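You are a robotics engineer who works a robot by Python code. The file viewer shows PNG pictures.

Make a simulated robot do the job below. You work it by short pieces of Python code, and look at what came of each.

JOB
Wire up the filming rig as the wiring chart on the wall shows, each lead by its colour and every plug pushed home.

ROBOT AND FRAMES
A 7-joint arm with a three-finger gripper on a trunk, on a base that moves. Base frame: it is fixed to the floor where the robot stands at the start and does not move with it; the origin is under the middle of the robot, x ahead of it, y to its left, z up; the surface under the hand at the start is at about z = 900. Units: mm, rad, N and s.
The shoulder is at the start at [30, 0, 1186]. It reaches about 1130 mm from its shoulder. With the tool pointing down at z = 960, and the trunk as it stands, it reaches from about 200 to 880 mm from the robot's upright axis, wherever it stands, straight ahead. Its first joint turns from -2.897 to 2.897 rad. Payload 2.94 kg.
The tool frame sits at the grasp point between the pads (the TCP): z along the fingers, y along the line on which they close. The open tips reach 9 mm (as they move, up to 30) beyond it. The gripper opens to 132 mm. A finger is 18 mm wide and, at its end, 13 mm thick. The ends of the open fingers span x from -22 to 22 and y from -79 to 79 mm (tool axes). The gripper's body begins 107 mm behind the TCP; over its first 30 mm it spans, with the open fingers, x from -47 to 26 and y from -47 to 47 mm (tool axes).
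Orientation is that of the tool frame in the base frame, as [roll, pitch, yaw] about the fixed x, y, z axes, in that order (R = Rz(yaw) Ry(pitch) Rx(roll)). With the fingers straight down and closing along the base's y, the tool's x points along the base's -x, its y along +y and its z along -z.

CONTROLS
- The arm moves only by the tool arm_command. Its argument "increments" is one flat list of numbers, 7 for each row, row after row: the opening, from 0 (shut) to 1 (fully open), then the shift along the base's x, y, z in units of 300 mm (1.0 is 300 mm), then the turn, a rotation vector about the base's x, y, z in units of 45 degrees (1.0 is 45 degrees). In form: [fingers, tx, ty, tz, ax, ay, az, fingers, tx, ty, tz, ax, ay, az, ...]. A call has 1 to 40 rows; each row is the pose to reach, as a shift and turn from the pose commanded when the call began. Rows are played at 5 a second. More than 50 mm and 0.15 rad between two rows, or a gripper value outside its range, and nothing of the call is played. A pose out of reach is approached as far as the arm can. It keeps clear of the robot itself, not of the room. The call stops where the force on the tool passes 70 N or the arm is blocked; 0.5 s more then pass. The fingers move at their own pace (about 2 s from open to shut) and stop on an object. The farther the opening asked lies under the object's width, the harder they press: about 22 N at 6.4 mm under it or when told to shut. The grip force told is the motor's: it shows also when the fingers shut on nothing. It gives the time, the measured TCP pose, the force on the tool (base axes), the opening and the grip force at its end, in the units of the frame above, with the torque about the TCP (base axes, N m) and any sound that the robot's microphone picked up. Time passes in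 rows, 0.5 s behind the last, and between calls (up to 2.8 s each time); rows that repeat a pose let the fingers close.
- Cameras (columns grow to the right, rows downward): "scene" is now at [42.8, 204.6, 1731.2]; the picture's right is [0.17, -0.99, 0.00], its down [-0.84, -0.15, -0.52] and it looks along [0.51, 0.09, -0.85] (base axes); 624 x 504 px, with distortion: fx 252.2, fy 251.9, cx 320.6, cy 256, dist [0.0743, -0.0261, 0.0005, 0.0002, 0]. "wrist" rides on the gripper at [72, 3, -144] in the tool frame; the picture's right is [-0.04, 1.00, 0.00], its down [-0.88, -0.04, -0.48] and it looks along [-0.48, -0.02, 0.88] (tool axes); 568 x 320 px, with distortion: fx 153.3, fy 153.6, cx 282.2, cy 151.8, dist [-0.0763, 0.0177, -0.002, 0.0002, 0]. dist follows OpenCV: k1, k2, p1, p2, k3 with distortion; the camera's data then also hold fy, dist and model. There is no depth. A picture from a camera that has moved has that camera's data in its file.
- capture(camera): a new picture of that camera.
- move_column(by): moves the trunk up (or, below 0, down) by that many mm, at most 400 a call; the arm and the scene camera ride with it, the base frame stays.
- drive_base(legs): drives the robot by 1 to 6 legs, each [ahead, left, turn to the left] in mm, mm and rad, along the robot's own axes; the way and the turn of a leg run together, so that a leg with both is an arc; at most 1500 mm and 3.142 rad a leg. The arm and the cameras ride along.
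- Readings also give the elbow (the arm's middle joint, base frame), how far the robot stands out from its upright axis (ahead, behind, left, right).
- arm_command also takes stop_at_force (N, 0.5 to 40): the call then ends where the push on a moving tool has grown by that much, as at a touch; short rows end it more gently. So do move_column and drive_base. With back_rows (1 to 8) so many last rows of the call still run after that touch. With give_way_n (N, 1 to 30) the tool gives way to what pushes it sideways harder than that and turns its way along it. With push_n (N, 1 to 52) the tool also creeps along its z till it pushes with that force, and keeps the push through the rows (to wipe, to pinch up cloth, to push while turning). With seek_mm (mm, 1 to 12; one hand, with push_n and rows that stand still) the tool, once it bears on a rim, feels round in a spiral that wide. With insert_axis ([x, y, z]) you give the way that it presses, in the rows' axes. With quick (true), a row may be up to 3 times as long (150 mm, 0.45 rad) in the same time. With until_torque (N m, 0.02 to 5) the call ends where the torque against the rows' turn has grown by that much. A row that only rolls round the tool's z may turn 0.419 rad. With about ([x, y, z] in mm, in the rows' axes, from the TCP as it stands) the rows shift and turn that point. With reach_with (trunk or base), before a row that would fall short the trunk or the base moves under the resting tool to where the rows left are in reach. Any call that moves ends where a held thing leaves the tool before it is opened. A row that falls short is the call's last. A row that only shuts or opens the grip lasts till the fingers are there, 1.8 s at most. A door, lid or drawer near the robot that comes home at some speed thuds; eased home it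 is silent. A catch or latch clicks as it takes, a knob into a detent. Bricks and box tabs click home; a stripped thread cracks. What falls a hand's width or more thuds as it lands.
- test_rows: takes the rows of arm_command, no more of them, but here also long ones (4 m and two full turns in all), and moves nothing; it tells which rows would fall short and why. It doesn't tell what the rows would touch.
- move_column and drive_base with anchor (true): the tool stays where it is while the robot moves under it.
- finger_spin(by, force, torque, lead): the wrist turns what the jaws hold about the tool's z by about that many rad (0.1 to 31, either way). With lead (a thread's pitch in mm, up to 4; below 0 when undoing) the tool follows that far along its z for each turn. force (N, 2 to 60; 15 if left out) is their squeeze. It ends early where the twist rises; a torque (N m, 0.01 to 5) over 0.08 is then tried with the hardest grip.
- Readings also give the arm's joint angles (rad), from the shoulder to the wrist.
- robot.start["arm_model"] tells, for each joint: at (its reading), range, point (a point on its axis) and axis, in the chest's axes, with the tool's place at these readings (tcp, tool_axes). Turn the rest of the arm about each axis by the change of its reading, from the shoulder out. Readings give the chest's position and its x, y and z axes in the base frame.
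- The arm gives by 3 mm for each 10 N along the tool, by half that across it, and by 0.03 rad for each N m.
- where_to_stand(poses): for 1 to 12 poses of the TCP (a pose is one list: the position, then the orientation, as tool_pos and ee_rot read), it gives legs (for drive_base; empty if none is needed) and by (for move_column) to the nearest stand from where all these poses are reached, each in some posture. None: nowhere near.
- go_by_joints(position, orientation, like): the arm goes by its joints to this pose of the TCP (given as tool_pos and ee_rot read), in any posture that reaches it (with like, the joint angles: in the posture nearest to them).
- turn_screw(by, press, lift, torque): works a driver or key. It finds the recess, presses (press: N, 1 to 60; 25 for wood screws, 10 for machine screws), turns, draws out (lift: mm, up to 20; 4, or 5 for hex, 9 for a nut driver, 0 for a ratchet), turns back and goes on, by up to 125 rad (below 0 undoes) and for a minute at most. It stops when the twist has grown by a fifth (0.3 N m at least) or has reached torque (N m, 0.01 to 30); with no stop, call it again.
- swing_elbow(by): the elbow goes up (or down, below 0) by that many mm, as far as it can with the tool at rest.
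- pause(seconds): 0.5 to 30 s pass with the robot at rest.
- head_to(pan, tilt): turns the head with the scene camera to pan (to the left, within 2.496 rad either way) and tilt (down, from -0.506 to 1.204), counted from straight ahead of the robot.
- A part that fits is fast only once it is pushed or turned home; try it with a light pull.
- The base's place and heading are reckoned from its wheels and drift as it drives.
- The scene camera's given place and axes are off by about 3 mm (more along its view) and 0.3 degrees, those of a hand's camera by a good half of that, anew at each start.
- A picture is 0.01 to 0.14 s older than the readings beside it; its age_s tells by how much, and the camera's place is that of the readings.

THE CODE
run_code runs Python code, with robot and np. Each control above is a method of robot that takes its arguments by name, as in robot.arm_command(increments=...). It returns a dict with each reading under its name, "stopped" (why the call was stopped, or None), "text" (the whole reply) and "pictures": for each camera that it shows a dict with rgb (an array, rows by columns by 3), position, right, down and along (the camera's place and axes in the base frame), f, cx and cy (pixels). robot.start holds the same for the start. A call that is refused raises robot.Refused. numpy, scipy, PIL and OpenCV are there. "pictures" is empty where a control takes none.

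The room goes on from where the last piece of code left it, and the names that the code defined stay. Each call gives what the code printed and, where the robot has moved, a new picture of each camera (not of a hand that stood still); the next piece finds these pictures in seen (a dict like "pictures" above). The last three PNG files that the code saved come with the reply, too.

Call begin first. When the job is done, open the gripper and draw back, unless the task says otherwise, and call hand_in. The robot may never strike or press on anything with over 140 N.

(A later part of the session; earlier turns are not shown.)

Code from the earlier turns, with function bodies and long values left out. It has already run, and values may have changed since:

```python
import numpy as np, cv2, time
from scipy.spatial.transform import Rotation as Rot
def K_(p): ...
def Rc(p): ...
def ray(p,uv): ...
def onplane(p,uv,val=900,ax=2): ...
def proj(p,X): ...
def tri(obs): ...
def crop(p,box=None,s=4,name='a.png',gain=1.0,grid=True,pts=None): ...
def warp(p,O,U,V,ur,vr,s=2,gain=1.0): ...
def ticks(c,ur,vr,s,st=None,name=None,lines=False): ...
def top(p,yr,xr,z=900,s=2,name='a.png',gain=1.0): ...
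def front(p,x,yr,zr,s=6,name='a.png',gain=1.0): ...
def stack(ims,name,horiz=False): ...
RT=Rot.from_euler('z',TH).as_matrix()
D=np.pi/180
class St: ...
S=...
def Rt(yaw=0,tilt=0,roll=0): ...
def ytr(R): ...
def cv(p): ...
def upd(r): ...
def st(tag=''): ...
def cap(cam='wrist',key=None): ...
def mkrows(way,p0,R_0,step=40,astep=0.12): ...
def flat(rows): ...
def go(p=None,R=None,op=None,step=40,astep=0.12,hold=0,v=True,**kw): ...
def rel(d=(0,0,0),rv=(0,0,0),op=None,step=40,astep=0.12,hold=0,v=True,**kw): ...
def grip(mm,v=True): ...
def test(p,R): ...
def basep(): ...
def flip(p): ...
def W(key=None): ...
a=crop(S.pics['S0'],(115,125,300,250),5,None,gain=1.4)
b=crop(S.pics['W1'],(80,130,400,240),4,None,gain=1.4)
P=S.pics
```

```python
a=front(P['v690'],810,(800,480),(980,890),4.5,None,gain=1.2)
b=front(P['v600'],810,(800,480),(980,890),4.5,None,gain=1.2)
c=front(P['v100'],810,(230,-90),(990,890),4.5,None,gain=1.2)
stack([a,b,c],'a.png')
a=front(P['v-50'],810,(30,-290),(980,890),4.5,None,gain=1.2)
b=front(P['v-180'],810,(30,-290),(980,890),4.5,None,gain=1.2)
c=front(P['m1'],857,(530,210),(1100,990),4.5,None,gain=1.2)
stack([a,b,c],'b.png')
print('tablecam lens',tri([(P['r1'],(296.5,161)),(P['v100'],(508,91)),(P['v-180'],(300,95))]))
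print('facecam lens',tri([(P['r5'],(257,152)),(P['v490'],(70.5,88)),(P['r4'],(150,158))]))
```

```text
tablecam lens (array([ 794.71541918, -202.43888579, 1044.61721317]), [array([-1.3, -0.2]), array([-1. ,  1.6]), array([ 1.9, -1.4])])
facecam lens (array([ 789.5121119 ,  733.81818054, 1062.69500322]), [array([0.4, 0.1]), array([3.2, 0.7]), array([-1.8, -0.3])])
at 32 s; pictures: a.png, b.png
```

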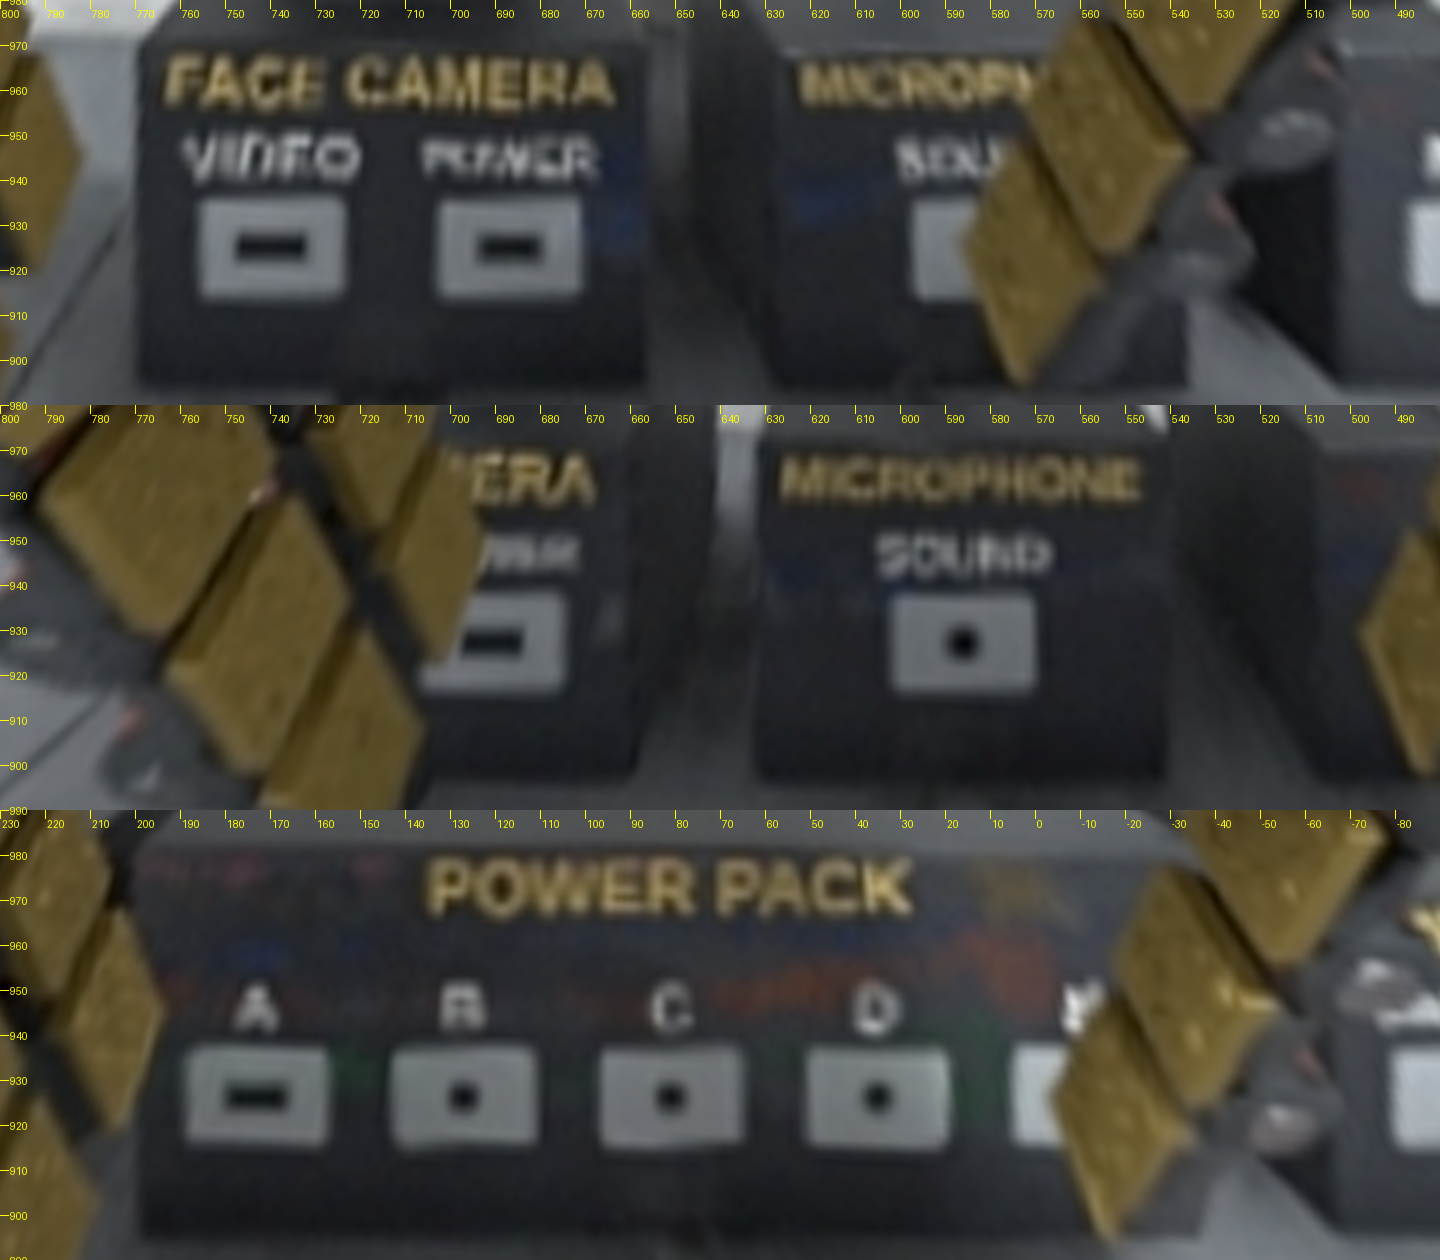

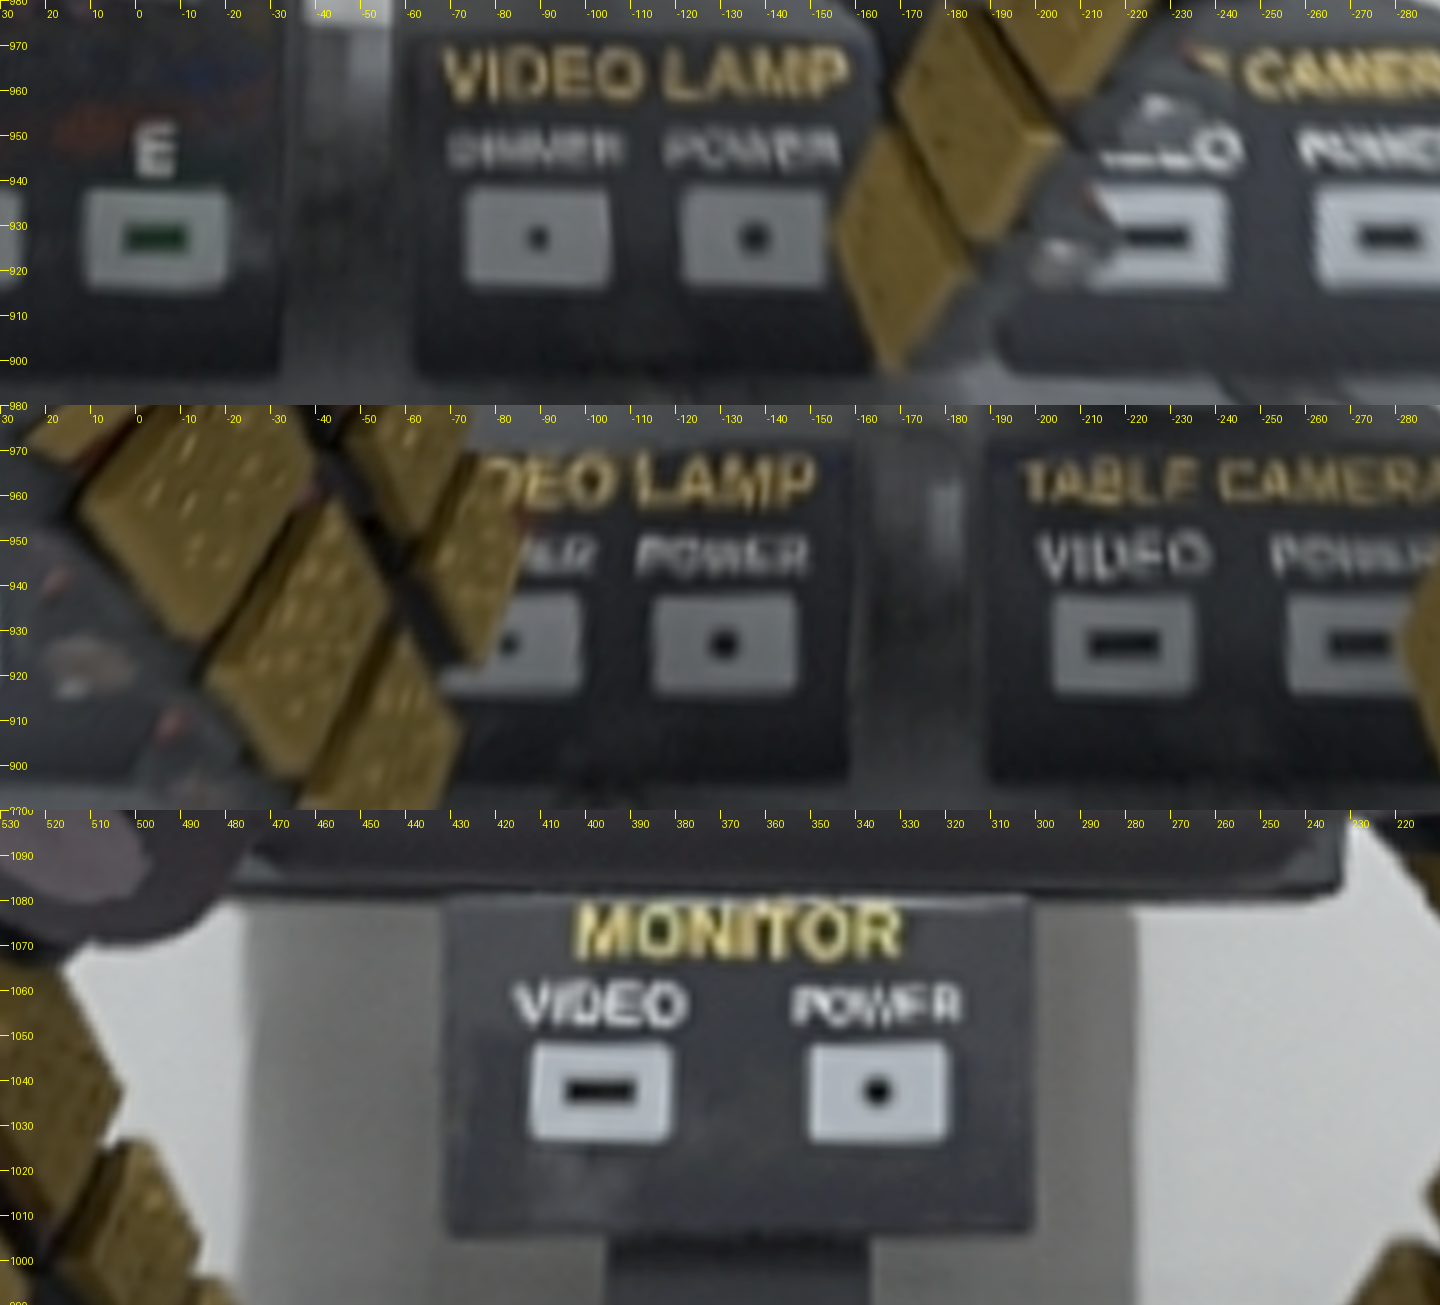

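```python
go([600,420,1100],Rt(0,0),step=35)
ims=[]
for w in (50,30,16,0):
    grip(w); robot.pause(seconds=0.5); p=W('g%d'%w)
    ims.append(crop(p,(210,70,360,230),5,None,gain=1.3))
stack([stack(ims[:2],None,True),stack(ims[2:],None,True)],'a.png')
print(S.r['joint angles'])
```

```text
go p [ 676.6  461.5 1022.9] ytr [-0.45 18.33 -0.25] F [-0.1  0.1  0.4] T [ 0.01 -0.    0.01] op 132.1 gf 0.1 | out of reach, approached as far as the arm can: row 3 (row 3: joint 5 at its end (1 is at the shoulder); short by 21.0 mm and 0.052 rad) ; joints allow a turn about the tool's z of: [5.411, -0.349]
rel p [ 676.5  461.1 1024.6] ytr [-0.36 18.22  0.03] F [0.5 0.  0.2] T [ 0.   -0.02  0.  ] op 49.7 gf 0.1 | mean force: [0.11, 0.04, -0.08] ; joints allow a turn about the tool's z of: [5.411, -0.349]
rel p [ 676.5  461.2 1024.8] ytr [-0.18 18.16  0.03] F [-0.4  0.2  0.5] T [-0.02 -0.05  0.01] op 29.5 gf 0.1 | mean force: [-0.1, 0.0, -0.09] ; joints allow a turn about the tool's z of: [5.411, -0.349]
rel p [ 676.5  460.9 1025. ] ytr [-0.22 18.11 -0.09] F [ 0.2 -0.8  0.3] T [0.02 0.04 0.02] op 15.5 gf 0.0 | mean force: [-0.05, 0.03, -0.2] ; joints allow a turn about the tool's z of: [5.411, -0.349]
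rel p [ 676.6  462.4 1023.1] ytr [-0.22 18.28 -0.25] F [-0.3  0.2  0.1] T [-0.01  0.06 -0.05] op 0.0 gf 12.5 | mean force: [-0.23, 0.04, -0.31] ; joints allow a turn about the tool's z of: [5.411, -0.349]
[-0.37, 0.513, -0.124, 2.039, 2.854, -0.426, -2.522]
at 40 s; pictures: scene, wrist, a.png
```

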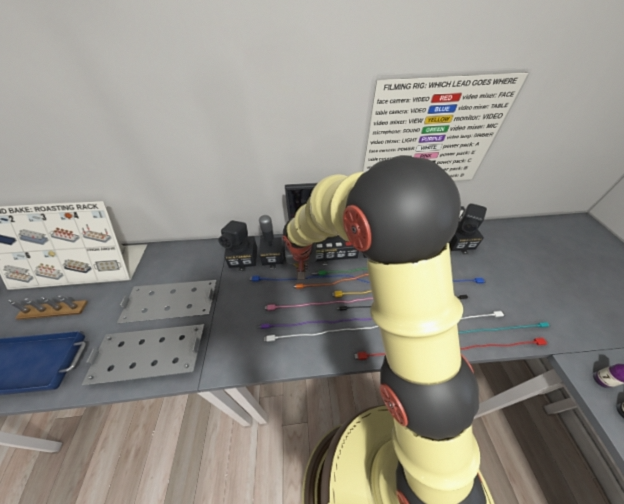

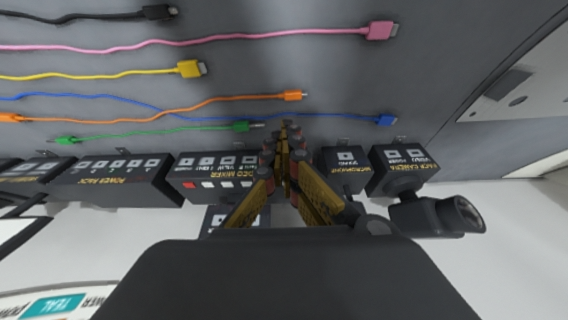

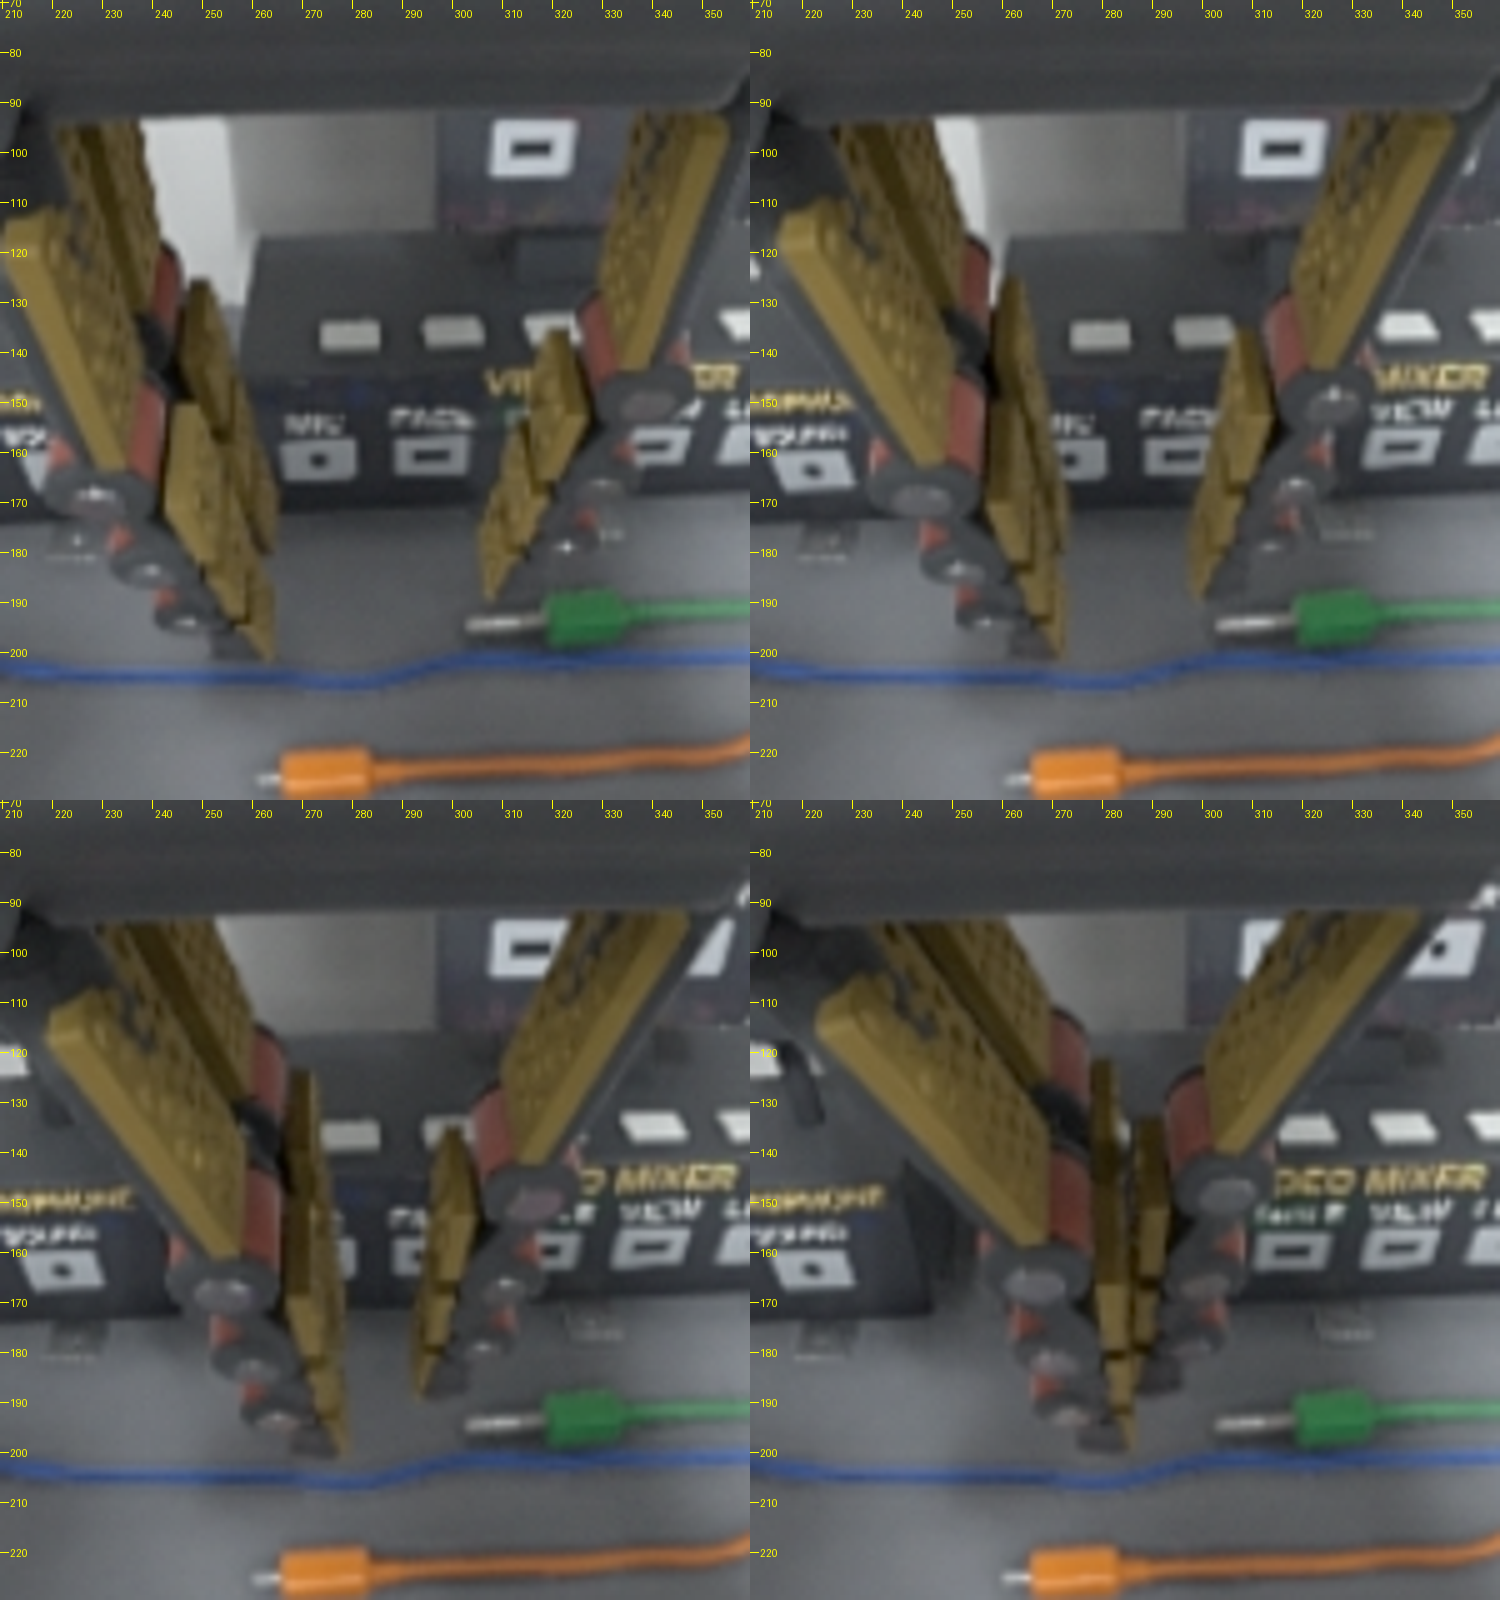

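```python
def tocam_tool(p):
    q=dict(p); R=p['tR']; q['position']=R.T@(p['position']-p['tp'])
    for k in('right','down','along'): q[k]=R.T@p[k]
    return q
for k in ('g50','g30','m1','v100','r5'):
    q=tocam_tool(P[k]); print(k,np.round(q['position'],2),np.round(q['right'],4),np.round(q['along'],4))
for k,a,b in (('g50',(263.5,201.5),(307.5,189)),('g30',(272.5,201.5),(299.5,189)),('g16',(278.5,200.5),(293.5,189))):
    q=tocam_tool(P[k]); print(k,onplane(q,a,22,0),onplane(q,b,9,0))
grip(40)
go([600,440,1200],Rt(0,35),step=35)
print(S.r['joint angles'])
def gj(p,R,like):
    r=upd(robot.go_by_joints(position=list(map(float,RT@np.asarray(p,float))),orientation=list(map(float,Rot.from_matrix(RT@R).as_euler('xyz'))),like=like)); st('gj'); print(r['joint angles']); return r
gj([560,380,1230],Rt(0,0),[-0.229,-0.061,0.206,1.747,0.0,1.248,0.229])
```

```text
g50 [  71.03    3.3  -143.29] [ 4.280e-02 -9.991e-01 -9.000e-04] [-0.4753 -0.0211  0.8796]
g30 [  70.99    3.79 -143.26] [ 0.0453 -0.999  -0.0027] [-0.4751 -0.0239  0.8796]
m1 [  71.45    2.53 -143.25] [ 0.0413 -0.9991  0.0011] [-0.4748 -0.0186  0.8799]
v100 [  71.45    4.87 -144.81] [ 0.0452 -0.999  -0.0025] [-0.4756 -0.0237  0.8794]
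r5 [  72.      1.99 -143.96] [ 0.0426 -0.9991  0.0025] [-0.475  -0.0181  0.8797]
g50 [22.         25.13558975 26.85590048] [  9.         -26.32127106  27.55497723]
g30 [22.         15.10453473 28.08098346] [  9.         -16.71142679  26.43646782]
g16 [22.          9.48620575 28.50551696] [ 9.         -8.61813741 28.35662517]
rel p [ 676.7  462.6 1023.2] ytr [-0.26 18.28 -0.36] F [0.  0.1 0.1] T [0.02 0.03 0.05] op 39.8 gf 0.2 | mean force: [-0.31, 0.02, 0.04] ; joints allow a turn about the tool's z of: [5.411, -0.349]
go p [ 596.5  438.9 1203.6] ytr [ 0.26 34.84  0.4 ] F [-0.2 -0.5  0.8] T [0.   0.01 0.03] op 39.8 gf 0.0 | joints allow a turn about the tool's z of: [5.236, -0.698]
[-0.445, 0.059, -0.164, 2.297, 2.557, -0.45, -2.231]
gj p [ 559.   379.9 1230.8] ytr [ 0.03  0.   -0.21] F [ 0.1 -0.8 -0.4] T [0.   0.01 0.01] op 39.8 gf 0.1 | 
[-0.234, 0.18, -0.175, 1.95, 0.0, 1.185, 0.234]
at 49 s; pictures: scene, wrist
```

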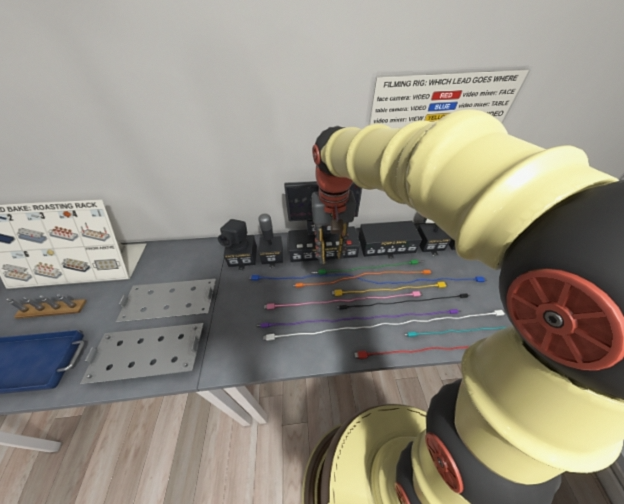

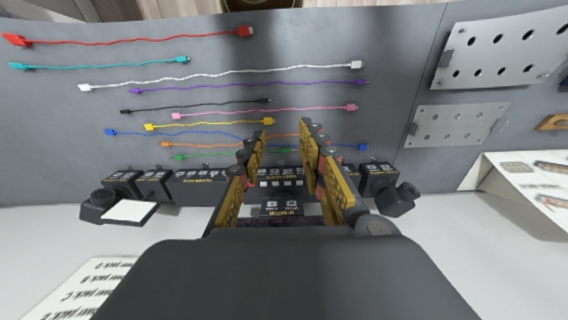

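```python
for k in ('g50','g30','g16','g0'):
    print(k,np.round(P[k]['position'],2),np.round(P[k]['right'],4),np.round(P[k]['along'],4),np.round(P[k]['tp'],2))
lib3=r'''
from scipy.optimize import least_squares
from scipy.special import erf
from scipy.ndimage import gaussian_filter
HOLE={'h':(15.6,5.2),'u':(13.6,5.2),'b':(5.6,5.6),'J':(6.2,6.2),'j':(3.8,3.8)}
def bx(x,w,s): return .5*(erf((x+w/2)/(s*1.4142))-erf((x-w/2)/(s*1.4142)))
def plate_model(Y,Z,typ,s,sz=None):
    sz=s if sz is None else sz
    hw,hh=HOLE[typ]
    return bx(Y,32,s)*bx(Z,22,sz), bx(Y,hw,s)*bx(Z,hh,sz)
def findplate(p,c,typ,rad=9,mask=None):
    c=np.asarray(c,float); s=2.
    q=proj(p,c); H,Wd=p['rgb'].shape[:2]
    if not(12<q[0]<Wd-12 and 8<q[1]<H-8): return None
    yr=(c[1]+20+rad,c[1]-20-rad); zr=(c[2]+13+rad,c[2]-14-rad)
    im=warp(p,[c[0],0,0],[0,1,0],[0,0,1],yr,zr,s).astype(np.float32)[...,2]
    Y,Z=np.meshgrid(np.arange(20,-20,-1/s),np.arange(13,-14,-1/s))
    a,b=plate_model(Y,Z,typ,0.9); T=(a-b).astype(np.float32)
    m=cv2.matchTemplate(im,T,cv2.TM_CCOEFF_NORMED); _,mx,_,loc=cv2.minMaxLoc(m)
    y0=yr[0]-loc[0]/s-20; z0=zr[0]-loc[1]/s-13
    sub=im[loc[1]:loc[1]+T.shape[0],loc[0]:loc[0]+T.shape[1]].astype(float)
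    def f(x):
        a,b=plate_model(Y-x[0],Z-x[1],typ,abs(x[2])+.2,abs(x[3])+.2)
        A=np.c_[np.ones(a.size),a.ravel(),b.ravel(),(a*Y).ravel()/20]
        co=np.linalg.lstsq(A,sub.ravel(),rcond=None)[0]
        return A@co-sub.ravel()
    r=least_squares(f,[0,0,.8,.8])
    sc=np.sqrt(max(0,1-np.var(r.fun)/np.var(sub)))
    X=np.array([c[0],y0+r.x[0],z0+r.x[1]])
    return X,proj(p,X),sc
'''
open('lib3.py','w').write(lib3); exec(lib3)
SK={'fcV':(742,'h'),'fcP':(690,'u'),'mic':(586,'J'),'MIC':(488,'J'),'FACE':(440,'h'),'TABLE':(392,'h'),'VIEW':(344,'h'),'LIGHT':(296,'j'),'POWER':(248,'b'),
'A':(173,'u'),'B':(127,'b'),'C':(81,'b'),'Dd':(35,'b'),'E':(-9,'u'),'dim':(-88,'j'),'lampP':(-136,'b'),'tcV':(-223,'h'),'tcP':(-275,'u')}
SOCK={k:np.array([810.,v,927]) for k,(v,t) in SK.items()}; TYP={k:t for k,(v,t) in SK.items()}
SOCK['monV']=np.array([857.,396.5,1037.5]);TYP['monV']='h';SOCK['monP']=np.array([857.,335,1037.5]);TYP['monP']='b'
keys=['m1','v250','v100','v-50','v-180','r1','r2','r3','r4','r5','v690','v600','v490','g50']
OBS=[]
for k in keys:
    s=k+': '
    for n,c in SOCK.items():
        if abs(c[1]-P[k]['position'][1])>290: continue
        r=findplate(P[k],c,TYP[n],rad=14)
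        if r and r[2]>0.965: OBS.append((k,n,r[1])); s+='%s(%.1f,%.1f|%.2f) '%(n,r[0][1],r[0][2],r[2])
    print(s)
```

```text
g50 [ 564.26  465.03 1138.5 ] [-0.0471 -0.9988 -0.0131] [ 0.7263 -0.0253 -0.6869] [ 676.51  461.1  1024.6 ]
g30 [ 564.45  465.29 1138.8 ] [-0.0471 -0.9988 -0.0121] [ 0.7256 -0.0259 -0.6877] [ 676.54  461.2  1024.8 ]
g16 [ 563.58  466.2  1138.6 ] [-0.0481 -0.9987 -0.0124] [ 0.7254 -0.0265 -0.6878] [ 676.54  460.88 1025.  ]
g0 [ 563.2   466.63 1139.2 ] [-0.0449 -0.9989 -0.0122] [ 0.7282 -0.0242 -0.6849] [ 676.62  462.43 1023.1 ]
m1: mic(596.7,927.7|0.99) FACE(438.0,927.8|0.97) TABLE(390.2,927.8|0.97) VIEW(341.6,927.8|0.98) LIGHT(293.7,927.8|0.98) POWER(245.6,927.7|0.99) A(160.1,927.7|0.99) B(114.4,927.8|0.99) C(68.7,927.8|0.99) monV(396.5,1037.4|0.98) monP(334.9,1037.3|0.98) 
v250: MIC(491.8,927.2|0.98) LIGHT(298.7,927.2|0.99) POWER(250.6,926.9|0.99) A(164.6,926.6|0.98) Dd(26.3,926.5|0.98) E(-19.7,926.4|0.98) 
v100: TABLE(403.6,926.7|0.98) VIEW(355.3,926.7|0.98) A(173.0,926.6|0.98) B(126.9,926.6|0.99) C(80.9,926.3|0.98) Dd(34.9,926.3|0.98) dim(-95.5,926.4|0.99) lampP(-143.6,926.2|0.99) monP(343.2,1037.1|0.99) 
v-50: A(180.7,927.1|0.98) E(-4.9,927.1|0.98) dim(-89.5,927.4|0.99) lampP(-137.6,927.5|0.99) tcP(-278.6,927.6|0.98) 
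v-180: C(93.6,927.1|0.99) Dd(47.7,927.2|0.99) lampP(-131.0,927.1|0.99) tcV(-219.7,926.9|0.98) 
r1: C(89.3,925.8|0.99) Dd(43.9,925.8|0.99) E(-1.4,925.7|0.98) dim(-85.1,925.7|0.98) lampP(-132.8,925.6|0.98) tcV(-220.1,925.3|0.97) tcP(-272.0,925.2|0.97) 
r2: A(177.2,925.5|0.99) B(131.7,925.5|0.98) C(86.3,925.6|0.98) Dd(40.7,925.6|0.97) E(-4.8,925.3|0.97) dim(-88.2,925.2|0.99) lampP(-135.7,925.3|0.98) tcV(-223.0,925.0|0.99) tcP(-274.4,925.0|0.98) 
r3: MIC(488.8,927.5|0.98) FACE(441.3,927.5|0.99) TABLE(393.8,927.4|0.98) VIEW(346.3,927.4|0.98) LIGHT(298.7,927.6|0.97) POWER(251.3,927.4|0.98) A(166.5,927.1|0.98) B(121.4,927.4|0.97) C(76.0,927.1|0.98) Dd(30.6,926.9|0.99) E(-14.7,926.8|0.98) 
r4: fcV(746.1,925.2|0.99) fcP(694.2,925.0|0.98) mic(590.3,925.0|0.98) MIC(481.1,924.7|0.98) FACE(433.2,924.5|0.97) TABLE(385.4,924.2|0.98) VIEW(337.8,924.2|0.98) LIGHT(289.9,924.3|0.99) POWER(242.3,924.2|0.99) monV(394.1,1034.2|0.99) 
r5: fcV(737.0,924.8|0.98) fcP(684.9,924.9|0.97) mic(581.0,924.9|0.98) MIC(472.1,924.7|0.98) FACE(424.4,924.5|0.98) 
v690: fcV(739.7,925.2|0.99) fcP(686.7,925.0|0.98) MIC(470.4,924.6|0.99) FACE(422.0,924.4|0.99) 
v600: mic(586.1,927.4|0.99) TABLE(380.1,926.8|0.98) VIEW(332.2,926.8|0.98) monP(330.1,1037.1|0.99) 
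v490: fcV(749.7,926.7|0.98) MIC(481.8,926.7|0.99) FACE(433.6,926.8|0.98) LIGHT(289.6,927.4|0.99) POWER(241.4,927.3|0.99) 
g50: fcV(746.4,924.1|0.98) fcP(694.2,924.3|0.97) MIC(480.7,924.2|0.98) FACE(432.5,923.9|0.97) LIGHT(288.6,924.6|0.98) POWER(240.8,924.3|0.98) monV(393.3,1035.4|0.99)
at 49 s; pictures: none, as the robot has not moved
```

```python
names=list(SOCK)
def adj(p,x):
    q=dict(p); R=Rc(p); R2=R@Rot.from_rotvec(np.asarray(x[3:6])).as_matrix()
    q['position']=p['position']+R@np.asarray(x[:3]); q['right'],q['down'],q['along']=R2.T
    return q
def ba(OBS,keys,P):
    def f(x):
        ce=x[:6]; X=x[6:6+3*len(names)].reshape(-1,3); pe=x[6+3*len(names):].reshape(-1,6)
        r=[ce[:3]/1.5,ce[3:]/0.003,(pe[:,:3]/0.8).ravel(),(pe[:,3:]/0.002).ravel()]
        for i,k in enumerate(keys):
            q=adj(P[k],ce+pe[i]); o=[(names.index(n),uv) for kk,n,uv in OBS if kk==k]
            if o: r.append(((proj(q,X[[a for a,b in o]])-np.array([b for a,b in o]))/0.12).ravel())
        return np.concatenate(r)
    x0=np.r_[np.zeros(6),np.array([SOCK[n] for n in names]).ravel(),np.zeros(6*len(keys))]
    sc=np.r_[[1,1,1,.003,.003,.003],np.ones(3*len(names)),np.tile([1,1,1,.003,.003,.003],len(keys))]
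    r=least_squares(f,x0,x_scale=sc,loss='soft_l1')
    return r
r=ba(OBS,keys,P); x=r.x
CE=x[:6]; print('ce',np.round(CE[:3],2),np.round(CE[3:]/D,3),'rms',np.std(r.fun[6+6*len(keys):])*0.12)
X=x[6:66].reshape(-1,3)
for n,c in zip(names,X): print(n,np.round(c,2))
pe=x[66:].reshape(-1,6)
for k,e in zip(keys,pe): print(k,np.round(e[:3],1),np.round(e[3:]/D,2))
```

```text
ce [-0.04 -1.75  0.97] [ 0.021  0.011 -0.069] rms 0.03815503858008648
fcV [801.62 736.33 933.7 ]
fcP [801.51 686.12 933.8 ]
mic [801.32 586.12 934.1 ]
MIC [801.53 481.1  933.9 ]
FACE [801.67 435.03 933.78]
TABLE [801.75 389.06 933.78]
VIEW [801.84 342.98 933.78]
LIGHT [802.03 296.94 933.93]
POWER [801.97 250.97 933.86]
A [801.99 168.93 933.82]
B [802.12 124.98 933.91]
C [802.23  80.98 933.72]
Dd [802.15  37.01 933.81]
E [802.28  -6.98 933.65]
dim [802.3  -87.68 933.86]
lampP [ 802.38 -133.59  933.8 ]
tcV [ 802.29 -218.14  933.8 ]
tcP [ 802.68 -268.24  933.59]
monV [ 851.86  396.03 1038.62]
monP [ 851.73  336.04 1038.71]
m1 [-0.3  0.1  0. ] [-0.02  0.05  0.03]
v250 [-0.2  0.1  0.3] [-0.01 -0.04 -0.03]
v100 [ 0.8 -0.3  0.1] [-0.01  0.01 -0.02]
v-50 [-0.1  0.4  1.6] [-0.03  0.04  0.09]
v-180 [0.4 0.1 0.5] [-0.01  0.02  0.01]
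r1 [-0.4 -0.3  0. ] [ 0.04 -0.08 -0.01]
r2 [-0.  -0.6 -0.7] [ 0.04  0.02 -0.03]
r3 [-0.9  0.5 -0.8] [-0.08 -0.07 -0.01]
r4 [ 0.4 -0.5 -0. ] [ 0.06  0.02 -0.09]
r5 [-0.8 -0.4 -0.3] [ 0.03 -0.04  0.01]
v690 [ 0.6 -0.8  0.6] [ 0.05  0.02 -0.06]
v600 [ 0.4  0.7 -0.2] [-0.02  0.07 -0.01]
v490 [0.9 0.3 0.1] [-0.03  0.06  0.08]
g50 [-0.6  0.1 -0.3] [-0.   -0.11  0.04]
at 49 s; pictures: none, as the robot has not moved
```

```python
for n,c in zip(names,X): SOCK[n]=c.copy()
for n in names:
    if n.startswith('mon'): SOCK[n][0]=851.8; SOCK[n][2]=1038.7
    else: SOCK[n][0]=802.0-0.0011*(SOCK[n][1]-200); SOCK[n][2]=933.8
lib3=lib3.replace("bx(Y,32,s)*bx(Z,22,sz)","bx(Y,30.4,s)*bx(Z,20.8,sz)").replace("HOLE={'h':(15.6,5.2),'u':(13.6,5.2),'b':(5.6,5.6),'J':(6.2,6.2),'j':(3.8,3.8)}","HOLE={'h':(14.9,5.0),'u':(13.0,5.0),'b':(5.4,5.4),'J':(6.0,6.0),'j':(3.6,3.6)}")
open('lib3.py','w').write(lib3); exec(lib3)
_W=W
def W(key=None):
    p=flip(cap('wrist')); p=adj(p,CE)
    if key: S.pics[key]=p
    return p
for k in keys+['g30','g16']: P[k]=adj(P[k],CE)
grip(132)
go([600,560,1060],Rt(0,0),step=35)
go([600,570,960],Rt(0,0),step=25); W('t1'); print(S.r['joint angles'])
go([650,300,960],Rt(0,0),step=35); W('t2'); print(S.r['joint angles'])
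go([600,-20,960],Rt(0,0),step=35); W('t3'); print(S.r['joint angles'])
top(P['t1'],(680,480),(640,460),908,6,'a.png',gain=1.2)
top(P['t2'],(420,220),(680,500),908,6,'b.png',gain=1.2)
top(P['t3'],(100,-160),(680,480),908,6,'c.png',gain=1.2)
```

```text
rel p [ 558.5  379.7 1230.3] ytr [0.03 0.11 0.15] F [ 0.1  0.1 -0.6] T [-0.02  0.01  0.04] op 131.7 gf 0.1 | mean force: [-0.03, -0.01, 0.01] ; joints allow a turn about the tool's z of: [2.793, -3.142]
go p [ 603.6  562.  1062. ] ytr [ 0.03 -0.06 -0.15] F [-0.1 -0.3 -0.2] T [0.02 0.02 0.01] op 131.7 gf 0.0 | joints allow a turn about the tool's z of: [2.443, -3.491]
go p [597.5 568.7 957.7] ytr [ 0.03 -0.06 -0.15] F [ 0.6 -0.2 -0.3] T [-0.03  0.01 -0.01] op 131.7 gf 0.0 | joints allow a turn about the tool's z of: [2.443, -3.491]
[-0.534, 0.581, 0.047, 1.808, 0.0, 0.702, 0.536]
go p [650.8 300.4 959.7] ytr [-0.02 -0.17  0.21] F [-0.2 -0.9  0.1] T [-0.02 -0.03  0.01] op 131.7 gf 0.0 | joints allow a turn about the tool's z of: [2.967, -2.967]
[-0.058, 0.504, 0.105, 1.862, 0.007, 0.667, 0.052]
go p [601.3 -19.7 960.6] ytr [-0.02 -0.17  0.09] F [-0.4 -0.1 -0.3] T [ 0.    0.01 -0.01] op 131.7 gf 0.0 | joints allow a turn about the tool's z of: [3.491, -2.443]
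[0.511, 0.529, 0.131, 1.773, 0.003, 0.707, -0.515]
at 60 s; pictures: scene, wrist, a.png, b.png, c.png
```

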